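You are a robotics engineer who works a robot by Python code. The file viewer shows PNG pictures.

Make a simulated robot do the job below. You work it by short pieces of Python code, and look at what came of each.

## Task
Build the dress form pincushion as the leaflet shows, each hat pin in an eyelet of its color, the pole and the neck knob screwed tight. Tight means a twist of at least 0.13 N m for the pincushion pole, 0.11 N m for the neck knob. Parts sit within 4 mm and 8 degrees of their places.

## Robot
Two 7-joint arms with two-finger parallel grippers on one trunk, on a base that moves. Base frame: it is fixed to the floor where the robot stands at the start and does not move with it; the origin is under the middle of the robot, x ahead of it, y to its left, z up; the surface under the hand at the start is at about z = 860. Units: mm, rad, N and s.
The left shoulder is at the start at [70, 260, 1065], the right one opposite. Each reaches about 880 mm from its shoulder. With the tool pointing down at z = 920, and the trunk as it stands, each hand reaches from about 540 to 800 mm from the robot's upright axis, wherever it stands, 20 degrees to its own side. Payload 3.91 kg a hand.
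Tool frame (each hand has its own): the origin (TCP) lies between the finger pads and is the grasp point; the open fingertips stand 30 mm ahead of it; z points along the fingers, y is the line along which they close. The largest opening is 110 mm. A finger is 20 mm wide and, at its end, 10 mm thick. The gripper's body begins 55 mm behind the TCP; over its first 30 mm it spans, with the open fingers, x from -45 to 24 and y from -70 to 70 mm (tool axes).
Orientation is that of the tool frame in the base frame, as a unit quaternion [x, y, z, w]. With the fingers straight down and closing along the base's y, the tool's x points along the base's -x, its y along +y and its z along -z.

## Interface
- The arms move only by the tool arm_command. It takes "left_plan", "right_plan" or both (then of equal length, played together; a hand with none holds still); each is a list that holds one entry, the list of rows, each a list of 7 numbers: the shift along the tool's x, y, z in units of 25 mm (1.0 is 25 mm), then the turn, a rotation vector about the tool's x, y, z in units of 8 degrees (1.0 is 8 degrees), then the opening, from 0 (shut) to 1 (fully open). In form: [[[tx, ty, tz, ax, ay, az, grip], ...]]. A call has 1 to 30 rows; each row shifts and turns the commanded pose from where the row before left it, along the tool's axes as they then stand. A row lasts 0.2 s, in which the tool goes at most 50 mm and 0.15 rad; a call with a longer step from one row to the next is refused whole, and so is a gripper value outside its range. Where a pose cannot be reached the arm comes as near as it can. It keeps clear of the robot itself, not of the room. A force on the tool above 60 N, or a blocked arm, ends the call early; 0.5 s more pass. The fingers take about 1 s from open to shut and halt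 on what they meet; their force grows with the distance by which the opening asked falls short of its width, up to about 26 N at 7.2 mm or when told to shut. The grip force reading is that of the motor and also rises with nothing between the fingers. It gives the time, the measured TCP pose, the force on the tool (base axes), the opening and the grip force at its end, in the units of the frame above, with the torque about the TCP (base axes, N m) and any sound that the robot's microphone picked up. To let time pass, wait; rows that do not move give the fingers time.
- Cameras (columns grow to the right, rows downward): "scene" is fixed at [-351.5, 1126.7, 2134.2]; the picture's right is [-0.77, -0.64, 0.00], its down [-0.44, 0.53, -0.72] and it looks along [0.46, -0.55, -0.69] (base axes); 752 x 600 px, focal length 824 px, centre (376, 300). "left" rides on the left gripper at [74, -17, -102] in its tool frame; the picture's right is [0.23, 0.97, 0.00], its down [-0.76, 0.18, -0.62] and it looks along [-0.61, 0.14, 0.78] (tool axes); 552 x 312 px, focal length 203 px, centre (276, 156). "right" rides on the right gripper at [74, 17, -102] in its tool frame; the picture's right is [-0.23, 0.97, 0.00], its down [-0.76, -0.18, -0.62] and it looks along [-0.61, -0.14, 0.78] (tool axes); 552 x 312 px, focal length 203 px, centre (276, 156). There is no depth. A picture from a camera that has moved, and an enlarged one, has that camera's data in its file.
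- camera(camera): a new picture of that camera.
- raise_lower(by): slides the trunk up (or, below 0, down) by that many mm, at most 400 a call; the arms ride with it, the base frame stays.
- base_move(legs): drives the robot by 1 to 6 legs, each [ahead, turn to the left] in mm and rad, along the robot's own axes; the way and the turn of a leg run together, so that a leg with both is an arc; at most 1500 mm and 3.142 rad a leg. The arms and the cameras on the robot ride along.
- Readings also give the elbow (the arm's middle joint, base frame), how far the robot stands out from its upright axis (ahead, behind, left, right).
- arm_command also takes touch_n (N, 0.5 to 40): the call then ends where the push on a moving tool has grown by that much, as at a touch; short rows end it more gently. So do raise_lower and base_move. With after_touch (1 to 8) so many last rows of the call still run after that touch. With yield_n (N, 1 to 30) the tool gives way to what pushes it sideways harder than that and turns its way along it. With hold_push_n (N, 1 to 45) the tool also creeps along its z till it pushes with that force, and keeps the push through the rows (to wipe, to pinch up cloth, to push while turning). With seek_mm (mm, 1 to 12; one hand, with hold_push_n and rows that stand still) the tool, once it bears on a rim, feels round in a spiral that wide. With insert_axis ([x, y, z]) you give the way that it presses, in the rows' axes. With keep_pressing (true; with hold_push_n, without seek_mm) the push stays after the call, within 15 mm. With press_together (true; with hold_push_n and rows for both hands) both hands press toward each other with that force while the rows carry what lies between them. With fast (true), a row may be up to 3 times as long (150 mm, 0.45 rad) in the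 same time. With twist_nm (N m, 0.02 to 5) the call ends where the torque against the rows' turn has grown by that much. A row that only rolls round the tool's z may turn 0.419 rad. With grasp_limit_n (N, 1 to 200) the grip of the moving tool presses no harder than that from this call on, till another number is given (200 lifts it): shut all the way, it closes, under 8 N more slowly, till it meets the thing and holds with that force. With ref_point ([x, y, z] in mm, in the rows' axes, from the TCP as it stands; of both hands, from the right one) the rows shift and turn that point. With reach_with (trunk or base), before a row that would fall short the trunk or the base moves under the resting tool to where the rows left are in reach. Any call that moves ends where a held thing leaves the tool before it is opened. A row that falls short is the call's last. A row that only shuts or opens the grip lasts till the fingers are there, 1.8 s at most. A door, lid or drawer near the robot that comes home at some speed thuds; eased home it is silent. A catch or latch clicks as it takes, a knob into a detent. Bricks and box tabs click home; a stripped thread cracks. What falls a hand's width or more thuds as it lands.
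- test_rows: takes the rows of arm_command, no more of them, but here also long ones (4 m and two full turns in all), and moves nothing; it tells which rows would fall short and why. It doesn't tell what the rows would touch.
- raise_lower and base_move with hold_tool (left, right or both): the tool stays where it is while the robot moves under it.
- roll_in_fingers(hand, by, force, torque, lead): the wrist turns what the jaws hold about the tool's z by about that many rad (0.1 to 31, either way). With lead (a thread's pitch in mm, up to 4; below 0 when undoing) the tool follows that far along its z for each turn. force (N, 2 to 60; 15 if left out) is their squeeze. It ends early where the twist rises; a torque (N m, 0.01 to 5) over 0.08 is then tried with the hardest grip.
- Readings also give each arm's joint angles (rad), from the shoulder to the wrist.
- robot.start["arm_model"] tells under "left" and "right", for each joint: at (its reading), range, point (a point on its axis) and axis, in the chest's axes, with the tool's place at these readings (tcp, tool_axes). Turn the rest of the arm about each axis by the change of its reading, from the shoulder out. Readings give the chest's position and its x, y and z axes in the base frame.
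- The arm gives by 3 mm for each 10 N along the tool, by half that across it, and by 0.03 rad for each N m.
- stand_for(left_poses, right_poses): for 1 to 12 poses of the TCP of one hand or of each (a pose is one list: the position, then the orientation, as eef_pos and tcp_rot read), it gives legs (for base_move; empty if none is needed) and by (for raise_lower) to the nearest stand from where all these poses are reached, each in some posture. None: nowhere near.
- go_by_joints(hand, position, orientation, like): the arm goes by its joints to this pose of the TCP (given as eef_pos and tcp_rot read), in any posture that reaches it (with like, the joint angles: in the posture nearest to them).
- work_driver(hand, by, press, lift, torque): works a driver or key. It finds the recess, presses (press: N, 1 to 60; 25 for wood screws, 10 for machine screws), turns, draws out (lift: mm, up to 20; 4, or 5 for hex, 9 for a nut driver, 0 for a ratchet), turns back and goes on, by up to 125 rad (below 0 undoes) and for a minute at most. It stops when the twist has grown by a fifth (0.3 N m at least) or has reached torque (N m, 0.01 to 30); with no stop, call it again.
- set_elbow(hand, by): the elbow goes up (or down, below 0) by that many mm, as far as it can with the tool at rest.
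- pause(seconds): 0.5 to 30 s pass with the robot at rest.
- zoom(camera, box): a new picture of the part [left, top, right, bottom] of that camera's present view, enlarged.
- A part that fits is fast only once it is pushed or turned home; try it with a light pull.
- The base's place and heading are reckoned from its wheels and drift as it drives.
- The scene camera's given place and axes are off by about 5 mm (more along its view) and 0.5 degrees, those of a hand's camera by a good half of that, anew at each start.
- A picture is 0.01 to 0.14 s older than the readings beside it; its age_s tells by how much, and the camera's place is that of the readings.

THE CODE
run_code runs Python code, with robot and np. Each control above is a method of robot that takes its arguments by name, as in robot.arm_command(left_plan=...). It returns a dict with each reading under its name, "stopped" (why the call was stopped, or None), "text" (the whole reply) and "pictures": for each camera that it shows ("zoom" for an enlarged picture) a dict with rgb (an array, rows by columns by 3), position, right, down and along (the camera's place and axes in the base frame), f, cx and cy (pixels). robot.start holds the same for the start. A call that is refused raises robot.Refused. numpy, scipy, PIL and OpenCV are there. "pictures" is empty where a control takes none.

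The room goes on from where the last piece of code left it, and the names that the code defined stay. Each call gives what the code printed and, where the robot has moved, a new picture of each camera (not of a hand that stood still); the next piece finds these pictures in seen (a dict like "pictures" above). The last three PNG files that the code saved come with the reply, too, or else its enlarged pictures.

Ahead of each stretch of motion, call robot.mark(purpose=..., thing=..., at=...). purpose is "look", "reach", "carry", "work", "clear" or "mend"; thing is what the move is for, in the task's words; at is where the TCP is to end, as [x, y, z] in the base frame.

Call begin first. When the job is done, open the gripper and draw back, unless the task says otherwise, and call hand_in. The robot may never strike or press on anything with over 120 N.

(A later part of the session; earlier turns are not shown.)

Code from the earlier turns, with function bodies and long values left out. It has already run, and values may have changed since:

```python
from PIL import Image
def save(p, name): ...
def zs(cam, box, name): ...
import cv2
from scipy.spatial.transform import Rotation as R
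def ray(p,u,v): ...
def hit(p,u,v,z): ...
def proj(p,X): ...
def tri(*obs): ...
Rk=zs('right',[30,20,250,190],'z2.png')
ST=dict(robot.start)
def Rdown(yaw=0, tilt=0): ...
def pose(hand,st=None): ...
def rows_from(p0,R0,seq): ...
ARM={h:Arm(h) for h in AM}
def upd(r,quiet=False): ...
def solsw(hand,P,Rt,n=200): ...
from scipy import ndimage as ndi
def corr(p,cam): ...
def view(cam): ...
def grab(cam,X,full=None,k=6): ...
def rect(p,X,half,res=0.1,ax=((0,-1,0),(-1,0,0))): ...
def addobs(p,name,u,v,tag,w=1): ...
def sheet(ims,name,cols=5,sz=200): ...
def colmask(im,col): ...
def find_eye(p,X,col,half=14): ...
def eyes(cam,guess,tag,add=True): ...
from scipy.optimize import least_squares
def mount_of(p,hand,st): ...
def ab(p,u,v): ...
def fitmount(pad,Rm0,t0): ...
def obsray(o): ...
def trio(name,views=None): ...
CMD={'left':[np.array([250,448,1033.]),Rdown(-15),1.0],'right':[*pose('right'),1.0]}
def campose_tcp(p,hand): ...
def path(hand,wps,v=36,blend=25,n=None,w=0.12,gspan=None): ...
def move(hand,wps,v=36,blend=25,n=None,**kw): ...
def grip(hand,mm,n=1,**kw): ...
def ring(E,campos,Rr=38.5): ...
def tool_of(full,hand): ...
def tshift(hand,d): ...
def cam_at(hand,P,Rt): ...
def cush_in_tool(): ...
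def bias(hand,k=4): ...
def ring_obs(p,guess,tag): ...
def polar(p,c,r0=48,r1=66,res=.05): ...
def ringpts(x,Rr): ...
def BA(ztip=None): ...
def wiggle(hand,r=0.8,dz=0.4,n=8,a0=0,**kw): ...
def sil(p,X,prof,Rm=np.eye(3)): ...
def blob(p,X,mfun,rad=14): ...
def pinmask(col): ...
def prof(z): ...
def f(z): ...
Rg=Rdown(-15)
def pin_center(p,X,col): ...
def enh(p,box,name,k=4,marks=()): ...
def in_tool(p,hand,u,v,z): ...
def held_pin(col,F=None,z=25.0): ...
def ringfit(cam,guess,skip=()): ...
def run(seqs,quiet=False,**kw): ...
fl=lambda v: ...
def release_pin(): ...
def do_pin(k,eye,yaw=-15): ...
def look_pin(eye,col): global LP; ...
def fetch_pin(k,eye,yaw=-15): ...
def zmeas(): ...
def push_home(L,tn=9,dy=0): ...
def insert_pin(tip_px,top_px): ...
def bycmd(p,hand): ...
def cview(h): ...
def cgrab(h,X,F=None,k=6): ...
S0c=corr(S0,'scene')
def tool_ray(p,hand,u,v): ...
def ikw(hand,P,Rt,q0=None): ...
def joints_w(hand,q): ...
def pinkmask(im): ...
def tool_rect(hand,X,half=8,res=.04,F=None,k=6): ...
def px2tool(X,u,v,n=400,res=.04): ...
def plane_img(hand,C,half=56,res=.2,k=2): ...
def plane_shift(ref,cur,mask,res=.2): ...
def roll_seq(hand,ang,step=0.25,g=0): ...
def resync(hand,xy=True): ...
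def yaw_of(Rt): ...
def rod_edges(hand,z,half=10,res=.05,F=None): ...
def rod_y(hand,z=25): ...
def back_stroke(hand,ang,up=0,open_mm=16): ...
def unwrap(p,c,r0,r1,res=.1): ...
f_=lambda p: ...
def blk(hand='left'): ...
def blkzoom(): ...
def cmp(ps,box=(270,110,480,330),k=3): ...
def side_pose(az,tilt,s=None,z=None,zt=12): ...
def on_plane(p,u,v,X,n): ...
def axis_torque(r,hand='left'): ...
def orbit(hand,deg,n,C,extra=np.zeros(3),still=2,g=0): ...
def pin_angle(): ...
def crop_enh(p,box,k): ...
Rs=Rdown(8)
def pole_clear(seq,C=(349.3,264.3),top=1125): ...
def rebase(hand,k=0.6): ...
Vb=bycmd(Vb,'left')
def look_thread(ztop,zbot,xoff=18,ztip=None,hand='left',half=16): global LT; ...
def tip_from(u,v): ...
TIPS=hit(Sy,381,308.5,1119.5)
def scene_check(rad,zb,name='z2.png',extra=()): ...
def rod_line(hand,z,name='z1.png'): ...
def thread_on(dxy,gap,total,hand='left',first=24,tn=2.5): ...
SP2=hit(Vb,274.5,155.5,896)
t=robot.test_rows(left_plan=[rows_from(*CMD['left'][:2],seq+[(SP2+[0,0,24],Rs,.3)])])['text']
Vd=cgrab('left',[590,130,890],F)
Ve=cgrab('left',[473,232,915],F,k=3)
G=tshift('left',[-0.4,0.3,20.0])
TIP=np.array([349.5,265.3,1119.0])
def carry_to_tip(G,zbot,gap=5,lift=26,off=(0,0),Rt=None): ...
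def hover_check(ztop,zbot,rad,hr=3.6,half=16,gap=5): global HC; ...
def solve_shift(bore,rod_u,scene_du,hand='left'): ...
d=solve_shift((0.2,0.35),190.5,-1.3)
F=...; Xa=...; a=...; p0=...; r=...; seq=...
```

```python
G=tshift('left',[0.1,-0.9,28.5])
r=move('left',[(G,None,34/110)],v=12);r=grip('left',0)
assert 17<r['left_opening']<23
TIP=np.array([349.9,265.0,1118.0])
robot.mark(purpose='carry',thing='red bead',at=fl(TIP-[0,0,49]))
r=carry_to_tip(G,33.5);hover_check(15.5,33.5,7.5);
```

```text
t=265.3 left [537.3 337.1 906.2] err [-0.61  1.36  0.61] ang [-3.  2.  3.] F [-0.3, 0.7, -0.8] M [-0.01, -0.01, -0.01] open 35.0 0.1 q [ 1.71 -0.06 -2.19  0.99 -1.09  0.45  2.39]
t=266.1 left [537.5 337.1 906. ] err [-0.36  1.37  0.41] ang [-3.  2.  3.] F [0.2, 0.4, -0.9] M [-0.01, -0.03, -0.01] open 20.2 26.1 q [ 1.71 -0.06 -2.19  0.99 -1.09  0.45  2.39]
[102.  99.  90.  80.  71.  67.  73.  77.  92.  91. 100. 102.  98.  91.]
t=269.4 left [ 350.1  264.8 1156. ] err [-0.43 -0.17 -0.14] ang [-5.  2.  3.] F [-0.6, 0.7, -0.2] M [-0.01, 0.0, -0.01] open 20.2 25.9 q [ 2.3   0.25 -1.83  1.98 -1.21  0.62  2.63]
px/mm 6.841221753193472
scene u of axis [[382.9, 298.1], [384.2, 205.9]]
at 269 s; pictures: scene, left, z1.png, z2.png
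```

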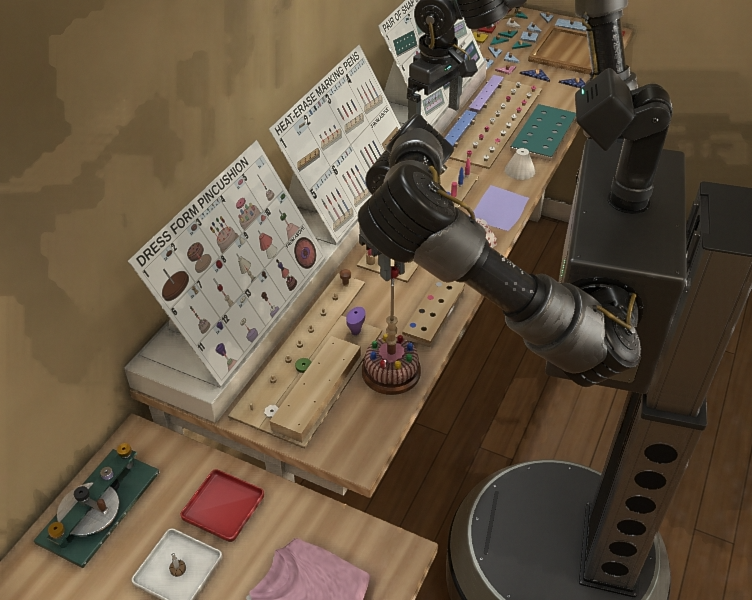

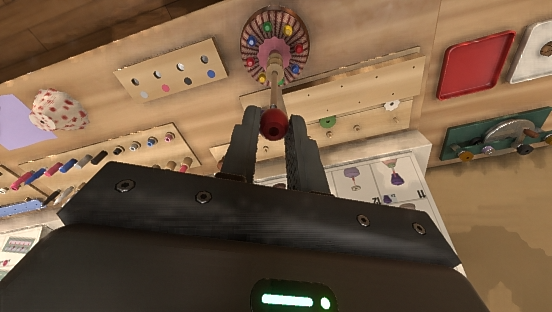

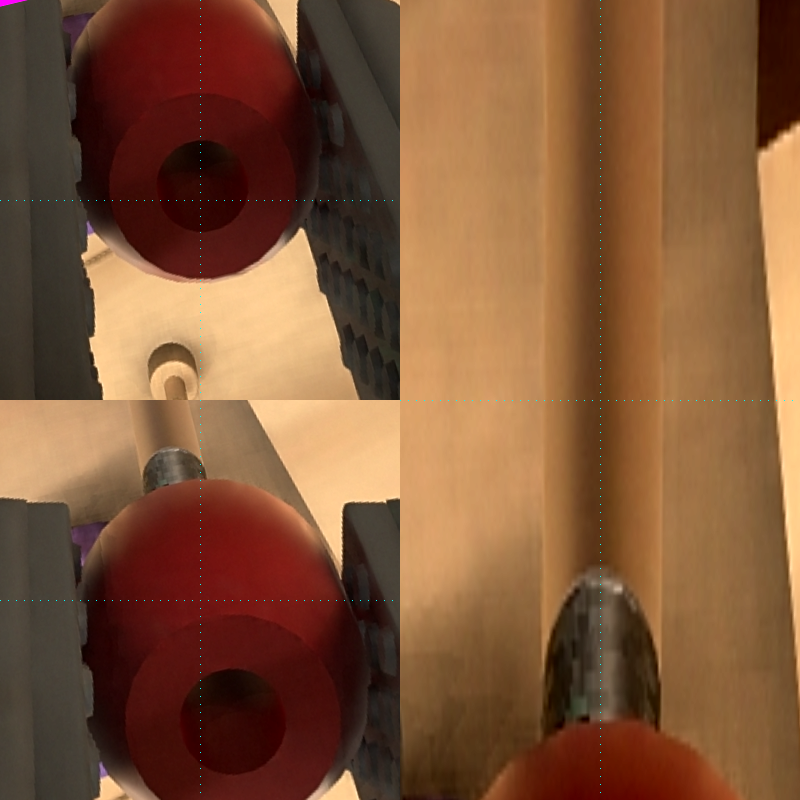

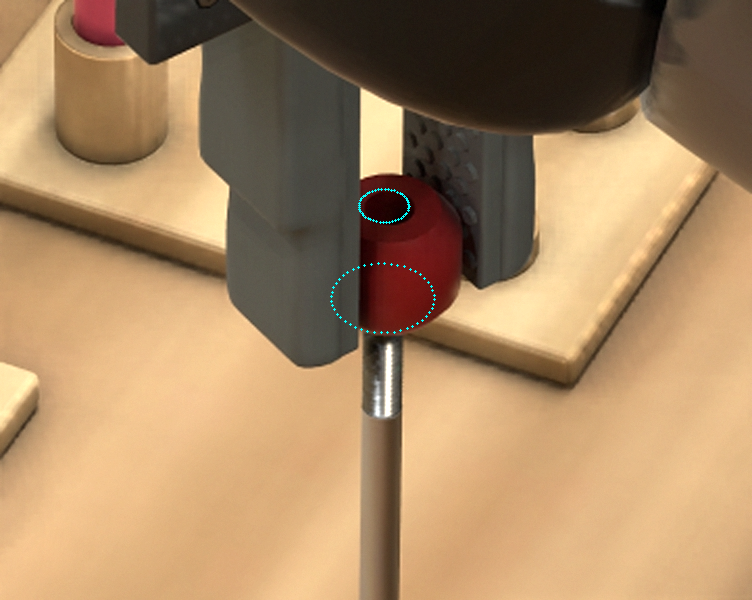

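```python
d=solve_shift((1.1,0.2),202,-4.5)
r=thread_on(d,5,87.5)
if not r['stopped']:
    print('tip by cmd',CMD['left'][0]+CMD['left'][1]@[1.1,0.2,0])
    robot.mark(purpose='clear',thing='red bead',at=fl(CMD['left'][0]+[30,0,25]))
    r=grip('left',32,n=2)
    Sy2=zs('scene',[340,280,440,400],'z1.png')
    Sk=corr(zs('scene',[445,135,555,260],'z2.png'),'scene')
    Rk2=corr(zs('right',[80,25,240,140],'z3.png'),'right')
```

```text
shift [-1.25 -0.06]
t=271.6 left [ 351.2  264.2 1128.6] err [0.75 0.02 1.57] ang [-5.  1.  5.] F [0.2, -0.4, 0.7] M [-0.03, 0.0, 0.0] open 20.2 26.6 q [ 2.24  0.24 -1.84  2.01 -1.19  0.55  2.65]
t=273.2 left [ 351.5  264.  1069.7] err [ 0.83 -0.66  0.83] ang [-3.  1.  4.] F [0.0, -0.2, 0.4] M [0.0, -0.03, -0.02] open 20.2 26.1 q [ 2.13  0.22 -1.89  2.06 -1.14  0.4   2.7 ]
tip by cmd [ 350.08  265.09 1069.  ]
t=274.2 left [ 351.7  264.1 1069.5] err [ 0.98 -0.56  0.67] ang [-5.  1.  4.] F [-0.1, -0.2, 0.0] M [0.03, 0.01, 0.01] open 32.1 0.1 q [ 2.13  0.22 -1.89  2.06 -1.14  0.4   2.69]
at 274 s; pictures: scene, left, z1.png, z2.png, z3.png
```

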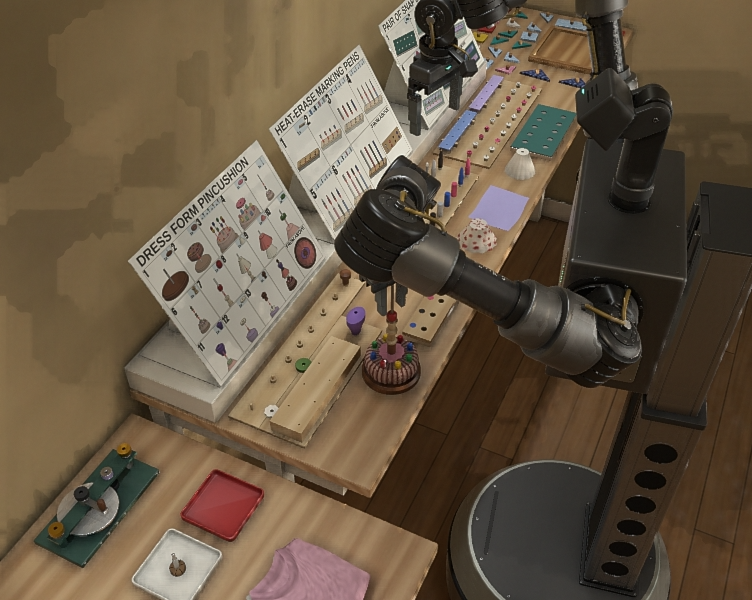

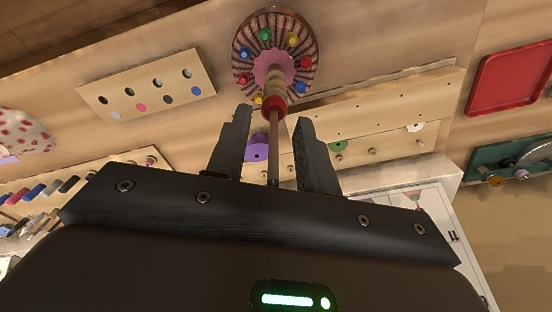

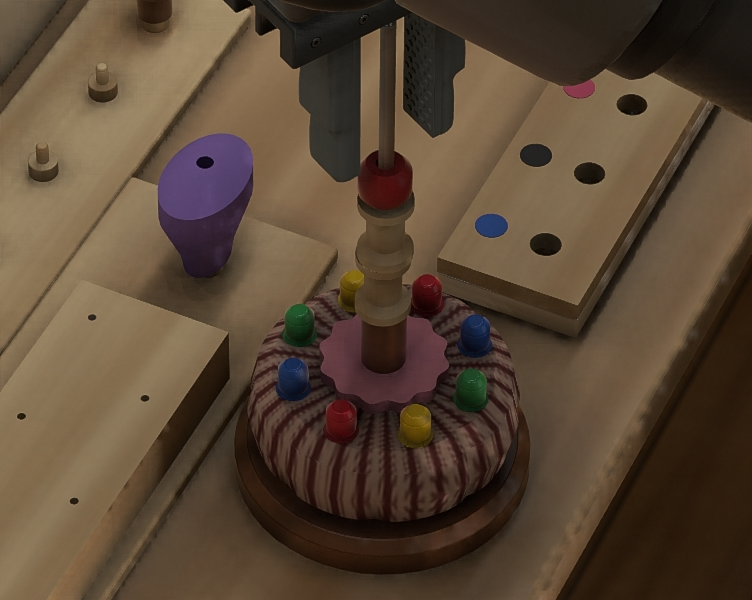

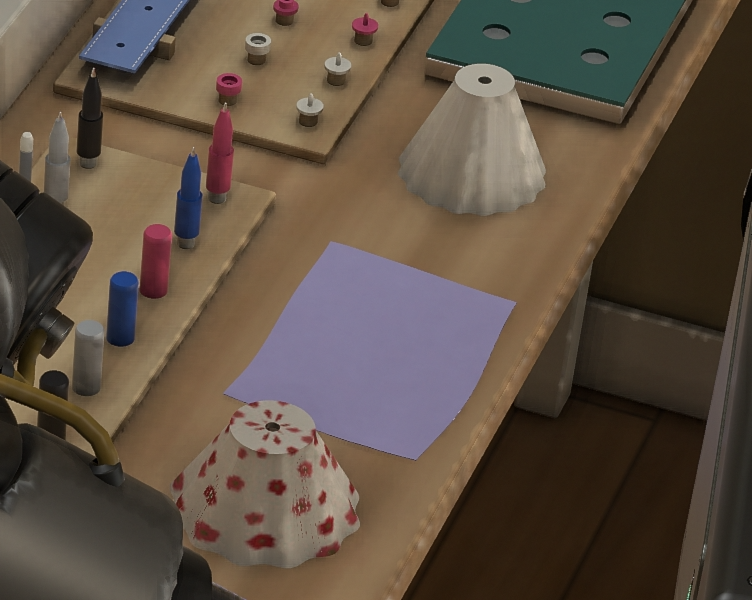

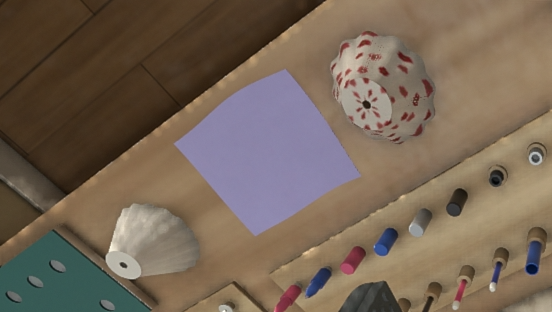

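```python
Rkc=corr(Rk,'right')
PT=tri((Sk,485,80),(Rk2,123.5,265),(Rkc,102,246));SK=tri((Sk,273,426.5),(Rk2,367,104),(Rkc,301,118));print(PT,SK)
print(tri((Sk,485,80),(Rk2,123.5,265)),tri((Sk,273,426.5),(Rk2,367,104)))
for nm,X,(a,b),(c,d_),vb in (('pet',PT[0],(455,515),(399,547),(472,175)),('skirt',SK[0],(230,316),(172,361),(266,500))):
    k=Sk['f']/((X-Sk['position'])@Sk['along']);print(nm,'top dia',(b-a)/k,'bottom dia',(d_-c)/k*1.02,'base centre',hit(Sk,*vb,860))
    for z in (905,910,915,920,925): print('   ',z,hit(Sk,*((485,80) if nm=='pet' else (273,426.5)),z))
for nm,P in (('pet',PT[0]+[0,0,24]),('skirt',SK[0]+[0,0,24]),('skirt up',SK[0]+[0,0,150]),('pole hi',[350,265,1210]),('pole lo',[350,265,1070]),('knob',[590,130,925])):
    Q,m=solsw('right',P,Rdown(0),n=300);sel=(Q[:,1]<1.57)&(Q[:,2]<0)&(Q[:,0]>0.5)
    print(nm,(round(m[sel].max(),2),Q[sel][np.argmax(m[sel])]) if sel.any() else None)
print(ST['right_joint angles'])
```

```text
(array([ 541.71, -502.65,  916.07]), [3.1, 1.3, 2.0]) (array([ 459.85, -188.09,  912.95]), [1.5, 0.4, 1.1])
(array([ 539.55, -497.77,  921.44]), [2.0, 2.0]) (array([ 459.29, -188.17,  913.41]), [1.0, 1.0])
pet top dia 32.696914100038434 bottom dia 82.2654358756967 base centre [ 538.67 -499.78  860.  ]
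    905 [ 551.54 -522.79  905.  ]
    910 [ 547.88 -516.07  910.  ]
    915 [ 544.21 -509.35  915.  ]
    920 [ 540.54 -502.64  920.  ]
    925 [ 536.88 -495.92  925.  ]
skirt top dia 42.33668184407533 bottom dia 94.9030875104749 base centre [ 462.5  -195.98  860.  ]
    905 [ 464.2  -198.01  905.  ]
    910 [ 460.89 -192.61  910.  ]
    915 [ 457.58 -187.22  915.  ]
    920 [ 454.27 -181.82  920.  ]
    925 [ 450.96 -176.43  925.  ]
pet None
skirt (np.float64(0.04), array([ 2.13,  0.99, -2.45,  2.47, -1.09, -0.11, -2.94]))
skirt up None
pole hi (np.float64(0.18), array([ 2.38, -0.22, -1.79,  1.41, -1.28,  0.84, -2.59]))
pole lo (np.float64(0.19), array([ 2.06, -0.21, -1.77,  1.59, -1.25,  0.47, -2.43]))
knob (np.float64(0.4), array([ 1.81,  0.18, -2.16,  1.42, -1.06,  0.31, -3.02]))
[2.911, 0.258, -2.424, 1.854, -0.887, 1.133, -2.836]
at 274 s; pictures: none, as the robot has not moved
```

```python
def branches(hand,P,Rt,hd,cz,n=300,bxy=(0,0)):
    Rb=R.from_euler('z',hd,degrees=True).as_matrix();Q,m=ARM[hand].sols(Rb.T@(np.array(P,float)-[bxy[0],bxy[1],cz]),Rb.T@Rt,n=n);out=''
    for nm,sel in (('A',(Q[:,1]<1.57)&(Q[:,2]<0)&(Q[:,0]>0.5)),('B',(Q[:,1]<1.57)&(Q[:,2]>0)&(Q[:,0]>.5)),('C',(Q[:,1]>1.57)),('D',(Q[:,1]<1.57)&(Q[:,0]<=0.5))):
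        if sel.any(): i=np.argmax(m[sel]);out+=f' {nm}{m[sel][i]:.2f}{Q[sel][i].round(1)}'
    return out
PTp=np.array([539,-499,946.]);SKp=np.array([459.5,-188,938.])
for hd,cz in ((25.7,1215),(25.7,1330),(15,1215),(5,1215),(5,1330),(-5,1215)):
    print('---',hd,cz)
    for nm,P in (('pet',PTp),('skirt',SKp),('skirt up',SKp+[0,0,110])): print('  ',nm,branches('right',P,Rdown(0),hd,cz))
```

```text
--- 25.7 1215
   pet  B0.60[2.1 0.6 2.  1.8 0.8 0.3 2.7] C0.59[ 0.1  2.  -0.7  1.8 -0.9  0.3  2.2]
   skirt  A0.04[ 2.1  1.  -2.4  2.5 -1.1 -0.1 -2.9] B0.05[ 2.1 -0.1  2.4  2.5  0.6 -0.2  3.1] C0.05[-0.8  2.4  0.2  2.5 -0.6 -0.2 -3. ]
   skirt up  B0.02[ 2.6 -0.1  2.5  2.5  0.4  0.2  3.1] C0.01[-0.4  2.5  0.1  2.5 -0.6  0.2 -3. ]
--- 25.7 1330
   pet  B0.44[1.7 0.7 2.1 1.6 0.9 0.1 2.9] C0.77[-0.3  1.8 -0.6  1.7 -0.7  0.1  2.1] D0.16[-0.8  1.4  0.6  1.6 -1.3 -0.1  1.9]
   skirt  A0.24[ 1.4  1.1 -2.   2.3 -1.2 -0.4 -3.1] B0.17[ 1.6 -0.2  2.2  2.3  1.  -0.4 -3.1]
   skirt up  A0.04[ 2.1  1.  -2.5  2.5 -1.1 -0.1 -2.9] B0.06[ 2.1 -0.1  2.4  2.5  0.6 -0.2  3.1] C0.06[-0.8  2.4  0.2  2.5 -0.6 -0.2 -3. ]
--- 15 1215
   pet  A0.10[ 2.3  1.4 -2.5  1.6 -1.4  0.1  2.1] B0.49[1.9 0.3 2.  1.7 1.  0.3 2.9] C0.54[-0.6  2.   0.   1.7 -0.9  0.3  2.2]
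   skirt  A0.20[ 2.   0.7 -2.4  2.3 -1.  -0.  -3. ] B0.04[ 2.1 -0.4  2.5  2.3  0.7 -0.  -3. ] C0.10[-1.1  2.5  0.7  2.3 -0.9 -0.  -3. ]
   skirt up  A0.16[ 2.4  0.7 -2.3  2.4 -1.1  0.3 -3. ] B0.04[ 2.5 -0.4  2.5  2.4  0.7  0.3 -3. ] C0.16[-0.8  2.4  0.9  2.4 -1.1  0.3 -3. ]
--- 5 1215
   pet  A0.22[ 2.   1.1 -2.3  1.5 -1.2  0.2  2.1] B0.46[1.9 0.1 2.1 1.6 1.  0.3 3.1] C0.25[-0.9  2.3  0.2  1.6 -0.7  0.4  2.3]
   skirt  A0.35[ 2.   0.5 -2.2  2.1 -1.   0.  -3.1]
   skirt up  A0.33[ 2.2  0.5 -2.1  2.2 -1.1  0.3 -3.1] C0.00[-1.2  2.5  1.3  2.2 -1.4  0.3 -3.1]
--- 5 1330
   pet  A0.41[ 1.6  1.  -2.2  1.4 -1.   0.1  2.1] B0.43[ 1.6  0.2  2.1  1.4  1.   0.1 -3.1]
   skirt  A0.37[ 1.6  0.5 -2.1  2.  -1.1 -0.2  3. ]
   skirt up  A0.34[ 1.9  0.5 -2.1  2.1 -1.1  0.  -3.1]
--- -5 1215
   pet  A0.31[ 1.9  0.7 -2.3  1.3 -1.2  0.3  2.1] B0.38[ 1.9 -0.   2.2  1.4  1.   0.4 -3. ] C0.05[-1.1  2.5  0.5  1.4 -0.8  0.5  2.3]
   skirt  A0.43[ 1.9  0.3 -2.1  2.  -1.   0.1  3.1]
   skirt up  A0.43[ 2.2  0.3 -2.1  2.  -1.   0.4  3.1]
at 274 s; pictures: none, as the robot has not moved
```

```python
def segdist(a,b,c,d):
    t=np.linspace(0,1,60)[:,None];A=a+t*(b-a);u=(d-c)/np.linalg.norm(d-c);L=np.linalg.norm(d-c)
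    s=np.clip((A-c)@u,0,L);return np.linalg.norm(A-c-s[:,None]*u,axis=1).min()
cam=np.array(S0c['position'])
for P,yw in (([250,560,1060],-15),([330,520,1000],-15),([300,600,980],-15),([400,520,980],-15),([200,600,1000],-15),([420,470,1000],-15),([350,620,1000],-15)):
    Q,m=solsw('left',P,Rdown(yw),n=200);sel=(Q[:,1]<1.57)&(Q[:,2]<0)&(Q[:,0]>0.5)
    if not sel.any(): print(P,'none');continue
    q=Q[sel][np.argmax(m[sel])];pts,axs=joints_w('left',q);chain=[pts[1],pts[3],pts[4],pts[5],np.array(P,float)]
    out=[]
    for dh in (3.3,-20.7):
        Rz=R.from_euler('z',dh,degrees=True).as_matrix();ch=[Rz@c for c in chain]
        out.append((round(min(segdist(ch[i],ch[i+1],cam,np.array([350,265,z])) for i in range(4) for z in (1060,1150))),round(min(segdist(ch[i],ch[i+1],np.array([350,265,900.]),np.array([350,265,1400. if dh>0 else 1120.])) for i in range(4))),ch[-1].round()))
    print(P,round(m[sel].max(),2),'elbow',pts[3].round(),out)
```

```text
[250, 560, 1060] 0.17 elbow [  18.  605. 1371.] [(61, 319, array([ 217.,  573., 1060.])), (3, 189, array([ 432.,  435., 1060.]))]
[330, 520, 1000] 0.3 elbow [ 113.  584. 1344.] [(73, 262, array([ 300.,  538., 1000.])), (23, 177, array([ 493.,  370., 1000.]))]
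[300, 600, 980] 0.29 elbow [  73.  609. 1322.] [(122, 344, array([265., 616., 980.])), (3, 238, array([493., 455., 980.]))]
[400, 520, 980] 0.28 elbow [ 173.  556. 1317.] [(69, 255, array([369., 542., 980.])), (9, 223, array([558., 345., 980.]))]
[200, 600, 1000] 0.19 elbow [ -28.  628. 1326.] [(128, 381, array([ 165.,  611., 1000.])), (46, 231, array([ 399.,  491., 1000.]))]
[420, 470, 1000] 0.34 elbow [ 197.  525. 1343.] [(26, 206, array([ 392.,  493., 1000.])), (21, 211, array([ 559.,  291., 1000.]))]
[350, 620, 1000] 0.27 elbow [ 118.  587. 1327.] [(99, 348, array([ 314.,  639., 1000.])), (23, 256, array([ 547.,  456., 1000.]))]
at 274 s; pictures: none, as the robot has not moved
```

```python
def full_resync(hand):
    P,Rt=pose(hand);Pc,Rc_=campose_tcp(robot.camera(camera=hand)['pictures'][hand],hand)
    CMD[hand][0]=(P+Pc)/2-[0,0,.4];CMD[hand][1]=R.from_matrix([Rt,Rc_]).mean().as_matrix()
full_resync('right')
HD0=ST['robot x, y, heading'][2];dturn=np.radians(5)-HD0;Rz=R.from_euler('z',-dturn).as_matrix()
PT=np.array([539,-499,922.])
p0=CMD['left'][0].copy()
sl=path('left',[(p0+[3,-1,24],None,36/110),([395,262,1100],None,None),([385,400,1085],None,None),([300,600,985],None,50/110)],n=16,blend=22)
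sr=path('right',[(Rz@(PT+[0,0,130]),Rz@Rdown(-90),56/110)],n=16)
print(pole_clear(sl,top=1121),sr[-1][0])
t=robot.test_rows(left_plan=[rows_from(*CMD['left'][:2],sl)],right_plan=[rows_from(*CMD['right'][:2],sr)])['text'];print(t)
print(max(np.linalg.norm(r_[:3])*25 for r_ in np.array(rows_from(*CMD['left'][:2],sl))),max(np.linalg.norm(r_[3:6])*.1396 for r_ in np.array(rows_from(*CMD['right'][:2],sr))))
assert 'every row' in t
robot.mark(purpose='reach',thing='white petticoat',at=fl(PT+[0,0,26]))
r=run({'left':sl,'right':sr})
def turn(d):
    r=upd(robot.base_move(legs=[[0,float(d)]]),True);print('heading',r['robot x, y, heading'],r['stopped'],[l for l in r['text'].split('\n') if 'cut' in l or 'heard' in l or 'bump' in l])
    for h in('left','right'): full_resync(h);print(h,CMD[h][0],round(yaw_of(CMD[h][1]),1))
    return r
r=turn(dturn)
F=cview('right');Wa=cgrab('right',PT-[0,0,20],F,k=3);save(Wa,'z1.png')
```

```text
[ 15.  30.  36.  32.  29.  49.  73.  97. 119. 143. 169. 196. 223. 249. 266. 275.] [ 680.71 -275.96 1052.  ]
every row is in reach
31.658412561403797 0.08570858698804484
t=278.5 left [298.3 598.7 984.5] err [-1.62 -0.84  0.51] ang [-2.  1.  2.] F [0.1, -1.0, -0.5] M [-0.04, -0.01, 0.02] open 50.2 0.0 q [ 2.04  0.81 -2.27  1.69 -1.19  0.28  1.68]
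t=278.5 right [ 680.4 -275.6 1051.8] err [-0.1  -0.02  0.34] ang [ 3. -2.  1.] F [0.8, 0.1, -0.2] M [-0.01, 0.02, 0.03] open 56.7 0.1 q [ 2.36  0.95 -2.58  1.55 -1.25  0.43 -2.6 ]
heading [-3.2, -1.4, 0.089] None []
left [490.07 455.69 985.31] -35.4
right [ 539.91 -497.4  1051.13] -89.7
at 280 s; pictures: scene, right, left, z1.png
```

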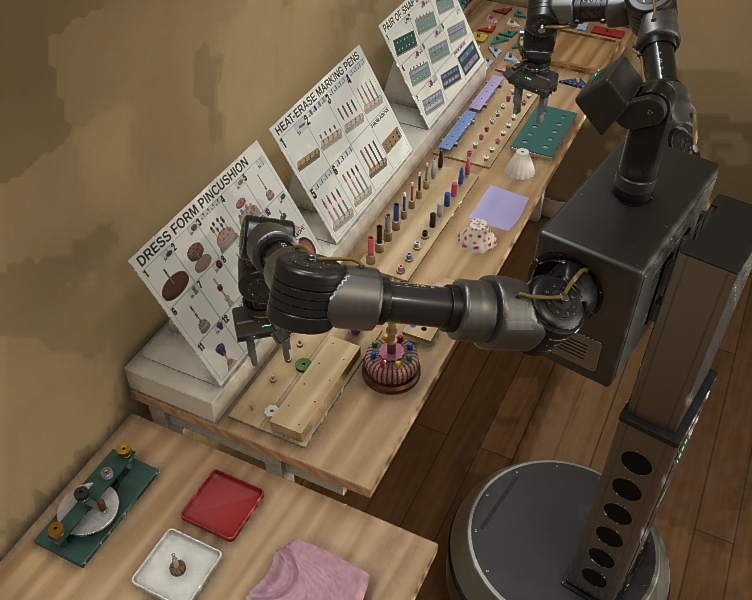

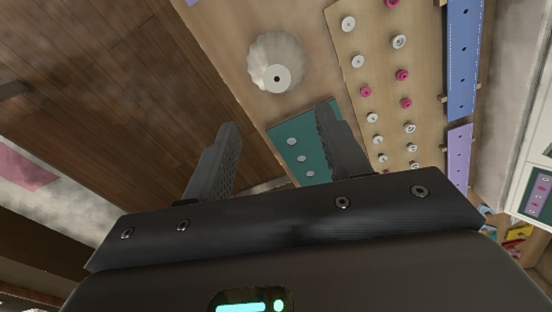

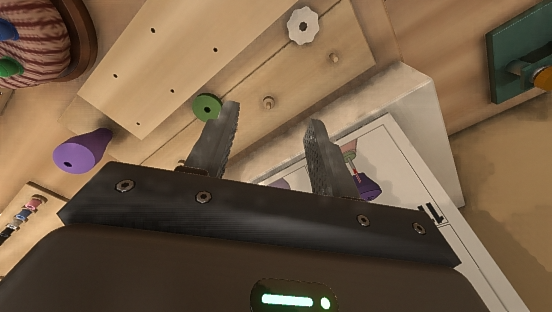

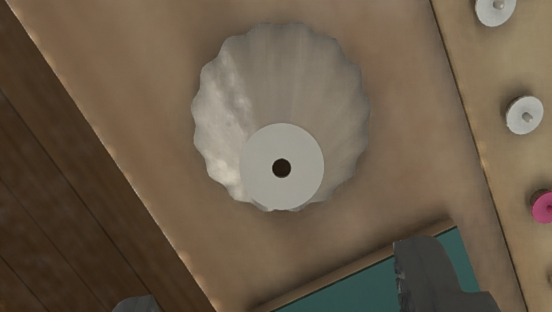

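```python
def dark_hole(p,X,half=8,res=.04):
    im,P=rect(p,X,half,res);v=cv2.GaussianBlur(im.astype(np.float32).sum(2),(0,0),2);thr=(np.percentile(v,3)+np.median(v))/2
    lab,n=ndi.label(ndi.binary_opening(v<thr,iterations=6));m=ndi.binary_fill_holes(lab==1+np.argmax([(lab==j+1).sum() for j in range(n)]))
    cnt=max(cv2.findContours(m.astype(np.uint8),cv2.RETR_EXTERNAL,cv2.CHAIN_APPROX_NONE)[0],key=len)[:,0,:];pts=P[cnt[:,1],cnt[:,0]]
    s=least_squares(lambda x:np.linalg.norm(pts[:,:2]-x[:2],axis=1)-x[2],[*pts.mean(0)[:2],3.6],loss='soft_l1',f_scale=.05)
    return np.r_[s.x[:2],X[2]],2*s.x[2],np.abs(s.fun).mean()
X0=hit(Wa,281.5,168,922);Wb=cgrab('right',X0,F);h1=dark_hole(Wb,X0);print(h1)
r=move('right',[(h1[0]+[0,0,46],Rdown(-90),50/110)],v=26)
F=cview('right');Wc_=cgrab('right',h1[0],F);h2=dark_hole(Wc_,h1[0]);print(h2)
print(tri((Wb,*proj(Wb,h1[0])),(Wc_,*proj(Wc_,h2[0]))),tri((Sk,485,80),(Wc_,*proj(Wc_,h2[0]))))
a,_=tool_rect('right',[0,0,46],24,.06,F,k=4);Image.fromarray(a).save('z1.png');Sk2=corr(zs('scene',[490,135,552,185],'z2.png'),'scene')
```

```text
(array([ 541.28, -497.02,  922.  ]), np.float64(7.00555215514518), np.float64(0.017981592793943575))
t=282.2 right [ 540.3 -497.5  968.4] err [-0.15 -0.75  1.33] ang [ 1.  2. -1.] F [-0.4, 0.2, -0.2] M [0.01, -0.04, -0.03] open 51.0 0.0 q [ 2.09  1.03 -2.38  1.54 -1.22  0.27 -2.6 ]
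(array([ 541.7 , -496.55,  922.  ]), np.float64(6.93320823086168), np.float64(0.040975484097534834))
(array([ 541.21, -498.02,  918.93]), [0.1, 0.1]) (array([ 540.27, -498.52,  921.34]), [2.0, 2.0])
at 282 s; pictures: scene, right, z1.png, z2.png
```

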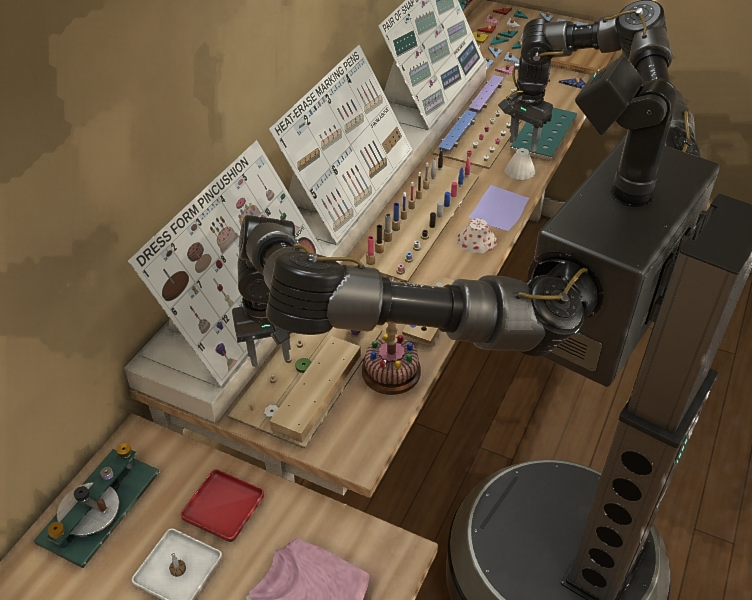

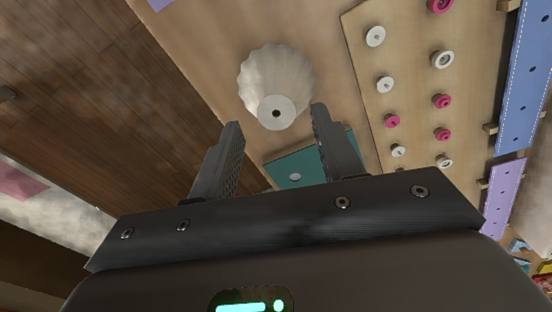

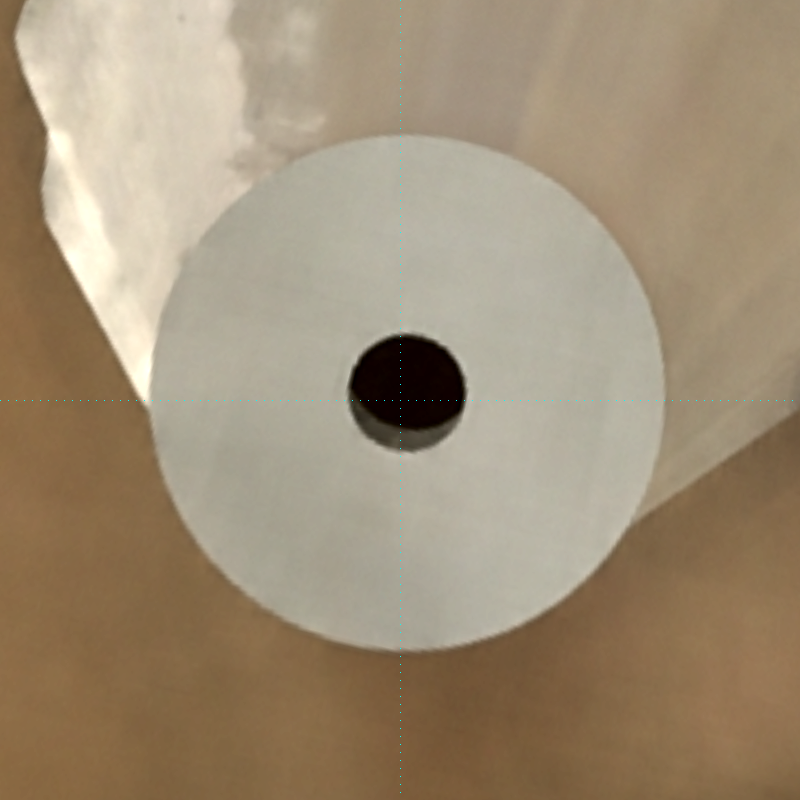

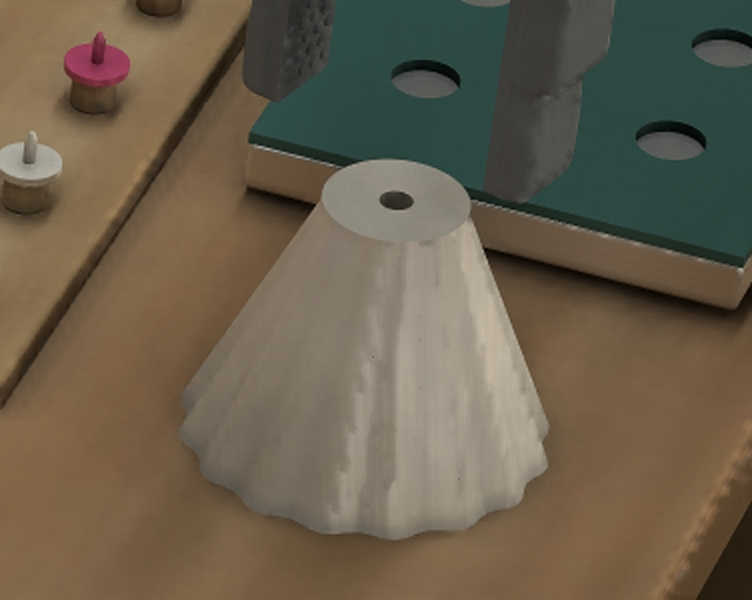

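```python
bc=hit(Sk2,364.5,432,860);o,d=ray(Sk2,396.5,200);t=((bc-o)[:2]@d[:2])/(d[:2]@d[:2]);print('top by scene',o+t*d)
for z in (916,919,922): print(z,np.linalg.norm(hit(Wa,239.5,168,z)-hit(Wa,324.5,168,z)),30.9*(146+922-z)/146)
G=hit(Wc_,*proj(Wc_,h2[0]),920)+[0,0,21];print(G)
r=move('right',[(G,None,50/110)],v=12)
r=grip('right',0,grasp_limit_n=15)
a,pa=tool_rect('right',[0,0,21],24,.12,k=4)
robot.mark(purpose='carry',thing='white petticoat',at=[350,265,1070])
r=move('right',[(G+[0,0,30],None,None)],v=12)
b,pb=tool_rect('right',[0,0,21],24,.12,k=4);Image.fromarray(np.hstack([a,b])).save('z1.png');zs('scene',[480,120,560,185],'z2.png');
```

```text
top by scene [ 539.93 -501.53  920.83]
916 32.19672299312672 32.16986301369863
919 31.785330494724374 31.53493150684931
922 31.373937996322166 30.9
[ 541.47 -497.53  941.  ]
t=283.5 right [ 541.  -497.7  943.3] err [0.33 0.41 2.81] ang [2. 1. 1.] F [-0.6, 0.5, 0.3] M [-0.03, 0.03, 0.0] open 51.0 0.1 q [ 1.99  1.04 -2.31  1.52 -1.21  0.23 -2.61]
t=284.8 right [ 540.5 -497.4  943. ] err [-0.05  0.52  1.79] ang [0. 1. 0.] F [0.6, -1.0, 0.8] M [0.0, 0.01, 0.0] open 35.2 15.0 q [ 1.99  1.05 -2.31  1.52 -1.21  0.22 -2.61]
t=286.1 right [ 540.9 -496.9  971.5] err [-0.52 -0.1   1.06] ang [2. 1. 0.] F [0.7, 0.7, 0.7] M [-0.02, -0.01, 0.0] open 35.2 15.4 q [ 2.06  1.05 -2.3   1.52 -1.28  0.25 -2.62]
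at 286 s; pictures: scene, right, z1.png, z2.png
```

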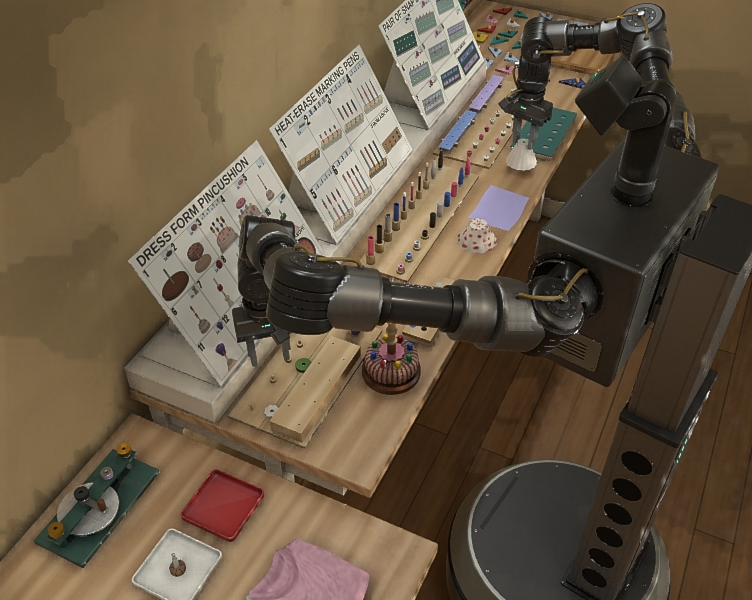

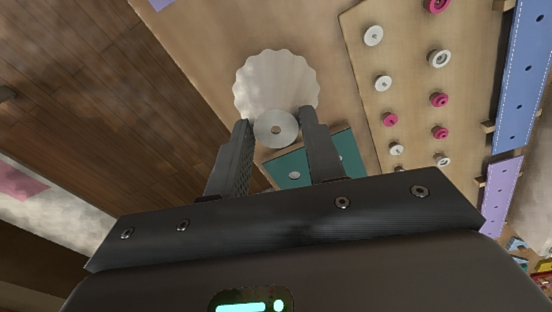

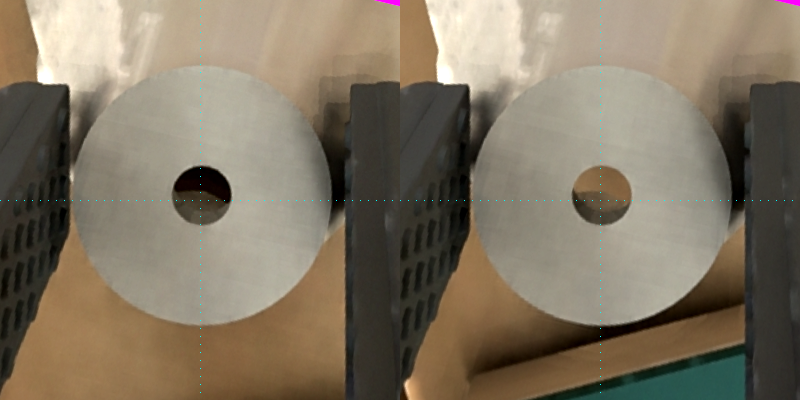

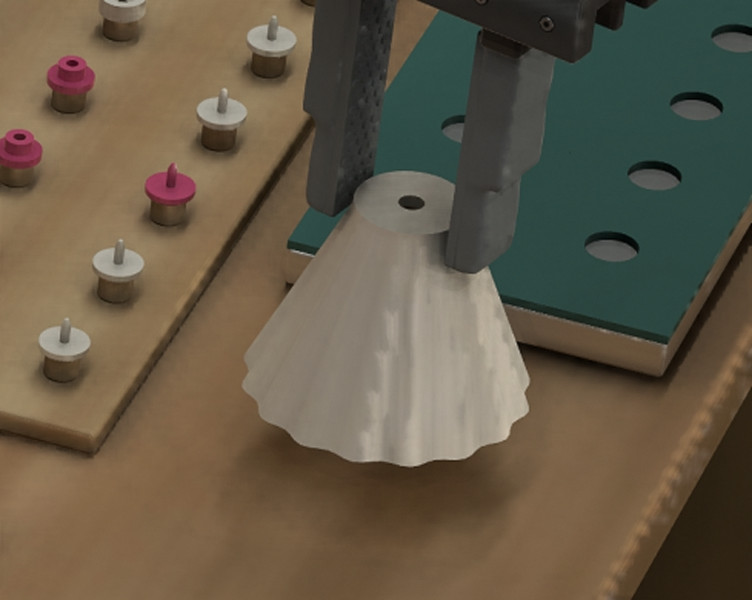

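```python
HD1=np.radians(29)
def bring_right(zbot,G,off=(30,56)):
    dturn=HD1-ST['robot x, y, heading'][2];Rz=R.from_euler('z',-dturn).as_matrix()
    H=TIP-Rg@[off[0],off[1],0]+[0,0,zbot+10];Hr=Rz@H;print(H,Hr)
    p0=CMD['right'][0];mid=np.r_[(0.8*p0+0.2*Hr)[:2]+[12,0],p0[2]+95]
    seq=path('right',[(p0+[0,0,30],None,None),(mid,None,None),(Hr,Rz@Rg,None)],v=34,blend=40)
    t=robot.test_rows(right_plan=[rows_from(*CMD['right'][:2],seq)])['text'];print(len(seq),t)
    assert 'every row' in t
    r=run({'right':seq});assert not r['stopped']
    return turn(dturn)
r=bring_right(85,G)
look_thread(24.3,85,hand='right',half=48)
Sy=corr(zs('scene',[352,215,452,305],'z2.png'),'scene');print(proj(Sy,TIPS))
```

```text
[ 364.38  203.14 1213.  ] [ 415.44   38.09 1213.  ]
21 every row is in reach
t=290.9 right [ 416.    39.3 1214.9] err [0.69 1.29 2.04] ang [-0. -1. -2.] F [0.2, 0.1, -0.3] M [-0.03, 0.02, 0.01] open 35.2 15.0 q [ 2.43  0.02 -1.81  1.74 -1.18  0.81 -2.16]
heading [-1.4, 2.4, 0.511] None []
left [262.37 617.62 985.13] -11.4
right [ 363.94  206.54 1213.76] -15.1
Xb [28.9 52.6 95.9]
[312.84 419.22]
at 293 s; pictures: scene, right, left, z1.png, z2.png
```

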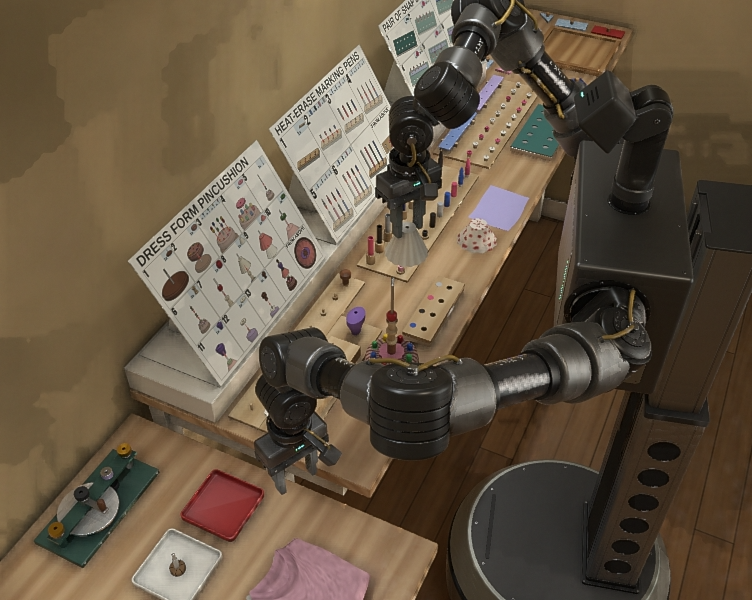

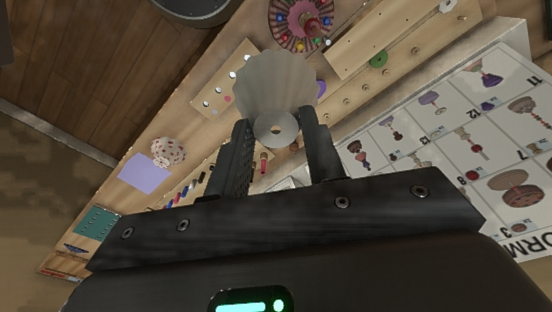

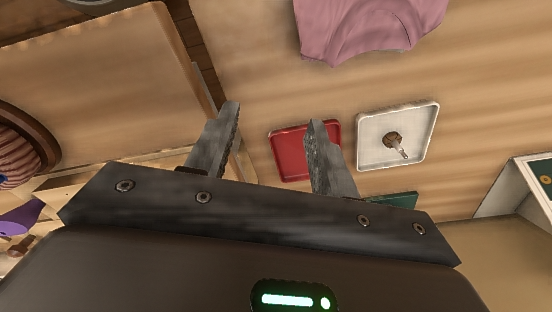

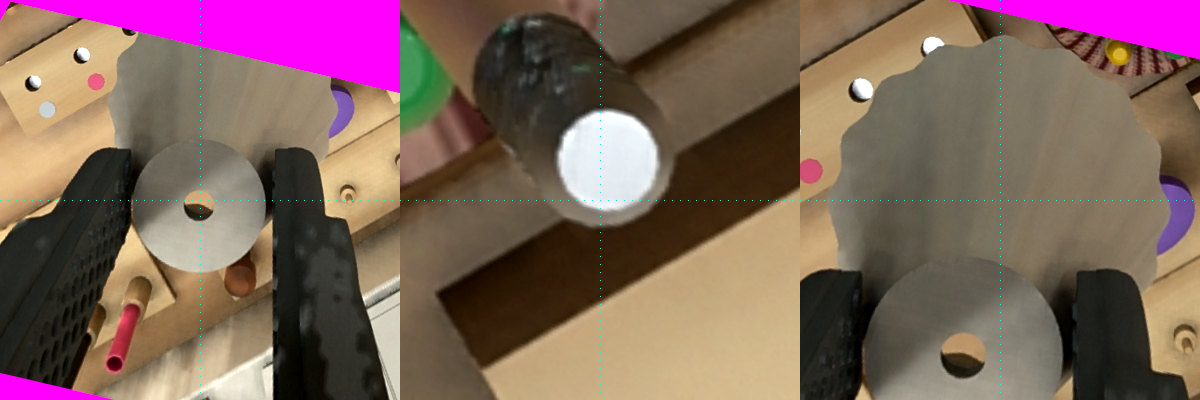

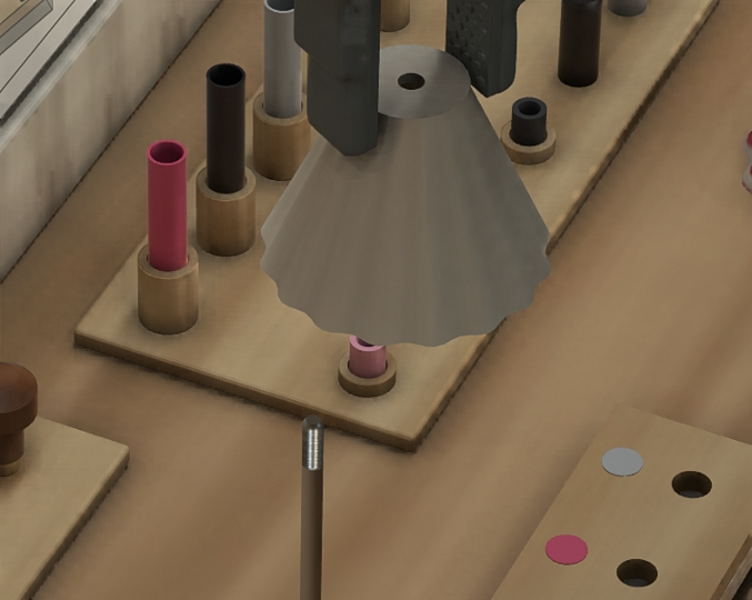

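```python
TIPS=hit(Sy,313,421,1119.5);print(TIPS)
bore=np.array([-1.3,-0.24,24.3]);tt=px2tool(LT['Xb'],207.5,160);d=tt-bore;print(d)
r=move('right',[(tshift('right',[d[0]*.7,d[1]*.7,1]),None,None),(tshift('right',[d[0],d[1],22]),None,None),(tshift('right',[d[0],d[1],d[2]-8]),None,None)],v=18,blend=12)
def cone_check(ztop,gap,rad):
    F=cview('right');a,_=tool_rect('right',[0,0,ztop],8,.04,F);b,_=tool_rect('right',[0,0,ztop+gap],8,.04,F);Image.fromarray(cv2.resize(np.hstack([a,b]),None,fx=1.5,fy=1.5)).save('z1.png')
    p=scene_check(rad,1119.5+gap,extra=[(3.6,1119.5+gap)]);print('axis px',proj(p,[TIPS[0],TIPS[1],1119.5+gap]));return p
pS=cone_check(24.3,8,16)
```

```text
[ 350.4   264.36 1119.5 ]
[31.8  53.14 71.6 ]
t=295.1 right [ 346.8  264.4 1149.4] err [ 0.19 -1.73 -0.51] ang [-1. -0. -1.] F [0.2, 0.5, 0.6] M [0.01, -0.02, 0.02] open 35.0 15.2 q [ 2.3  -0.15 -1.84  1.62 -1.13  0.7  -2.11]
px/mm 6.843314122289188
axis px [383.24 285.83]
at 295 s; pictures: scene, right, z1.png, z2.png
```

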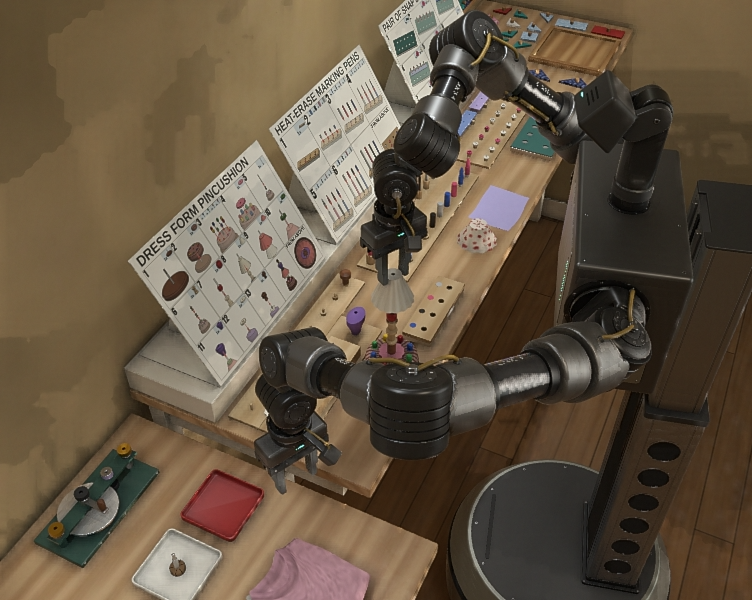

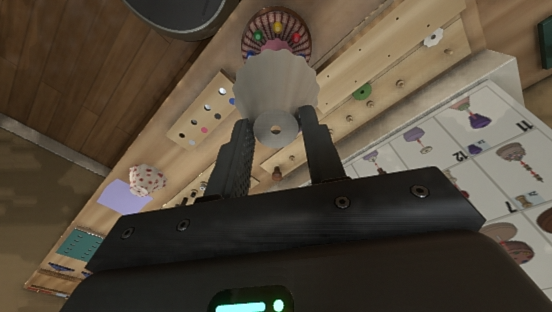

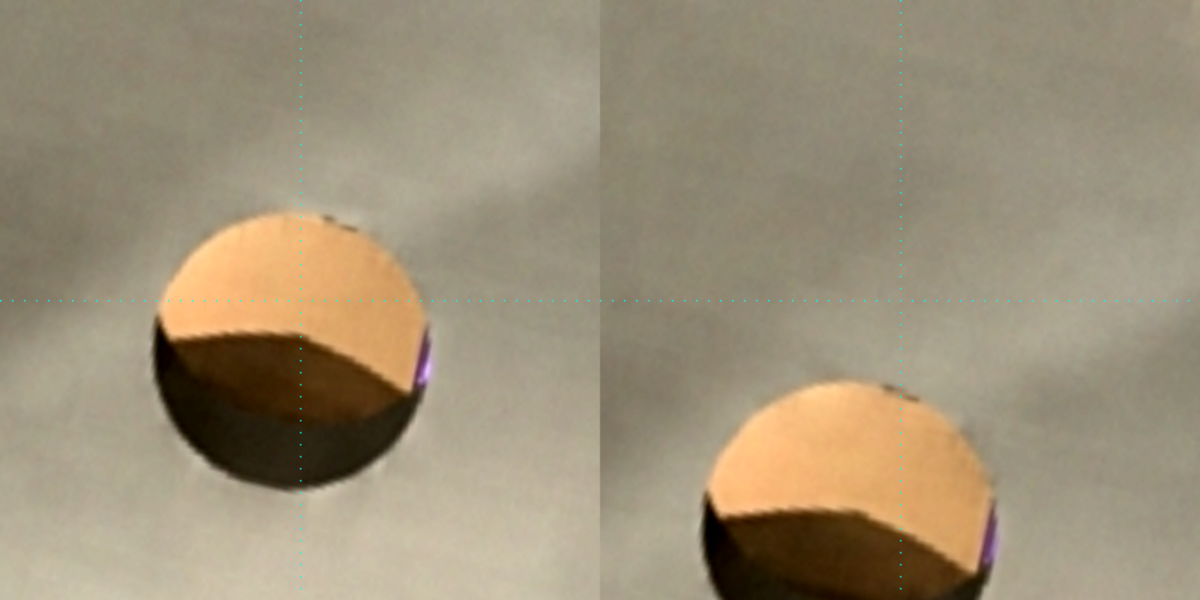

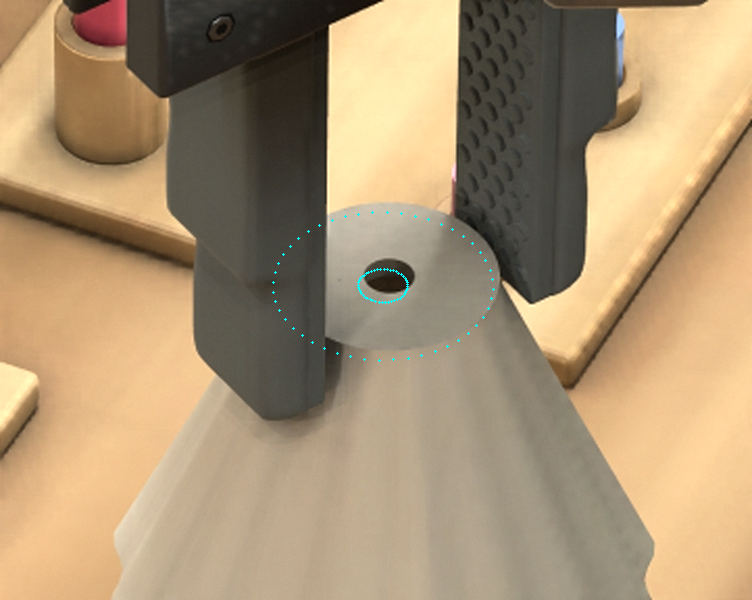

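```python
r=run({'right':[(tshift('right',[-0.5,0.75,z]),CMD['right'][1],0) for z in (1.5,3.2,5)]},touch_n=1.5)
pS=cone_check(24.3,4,16)
```

```text
t=296.3 right [ 345.7  266.  1144.9] err [-1.33 -0.81 -0.22] ang [-0.  1. -2.] F [0.7, -0.2, -0.3] M [-0.02, 0.0, 0.01] open 35.0 15.2 q [ 2.29 -0.15 -1.85  1.62 -1.13  0.69 -2.11]
px/mm 6.843314122289188
axis px [382.94 306.17]
at 296 s; pictures: scene, right, z1.png, z2.png
```

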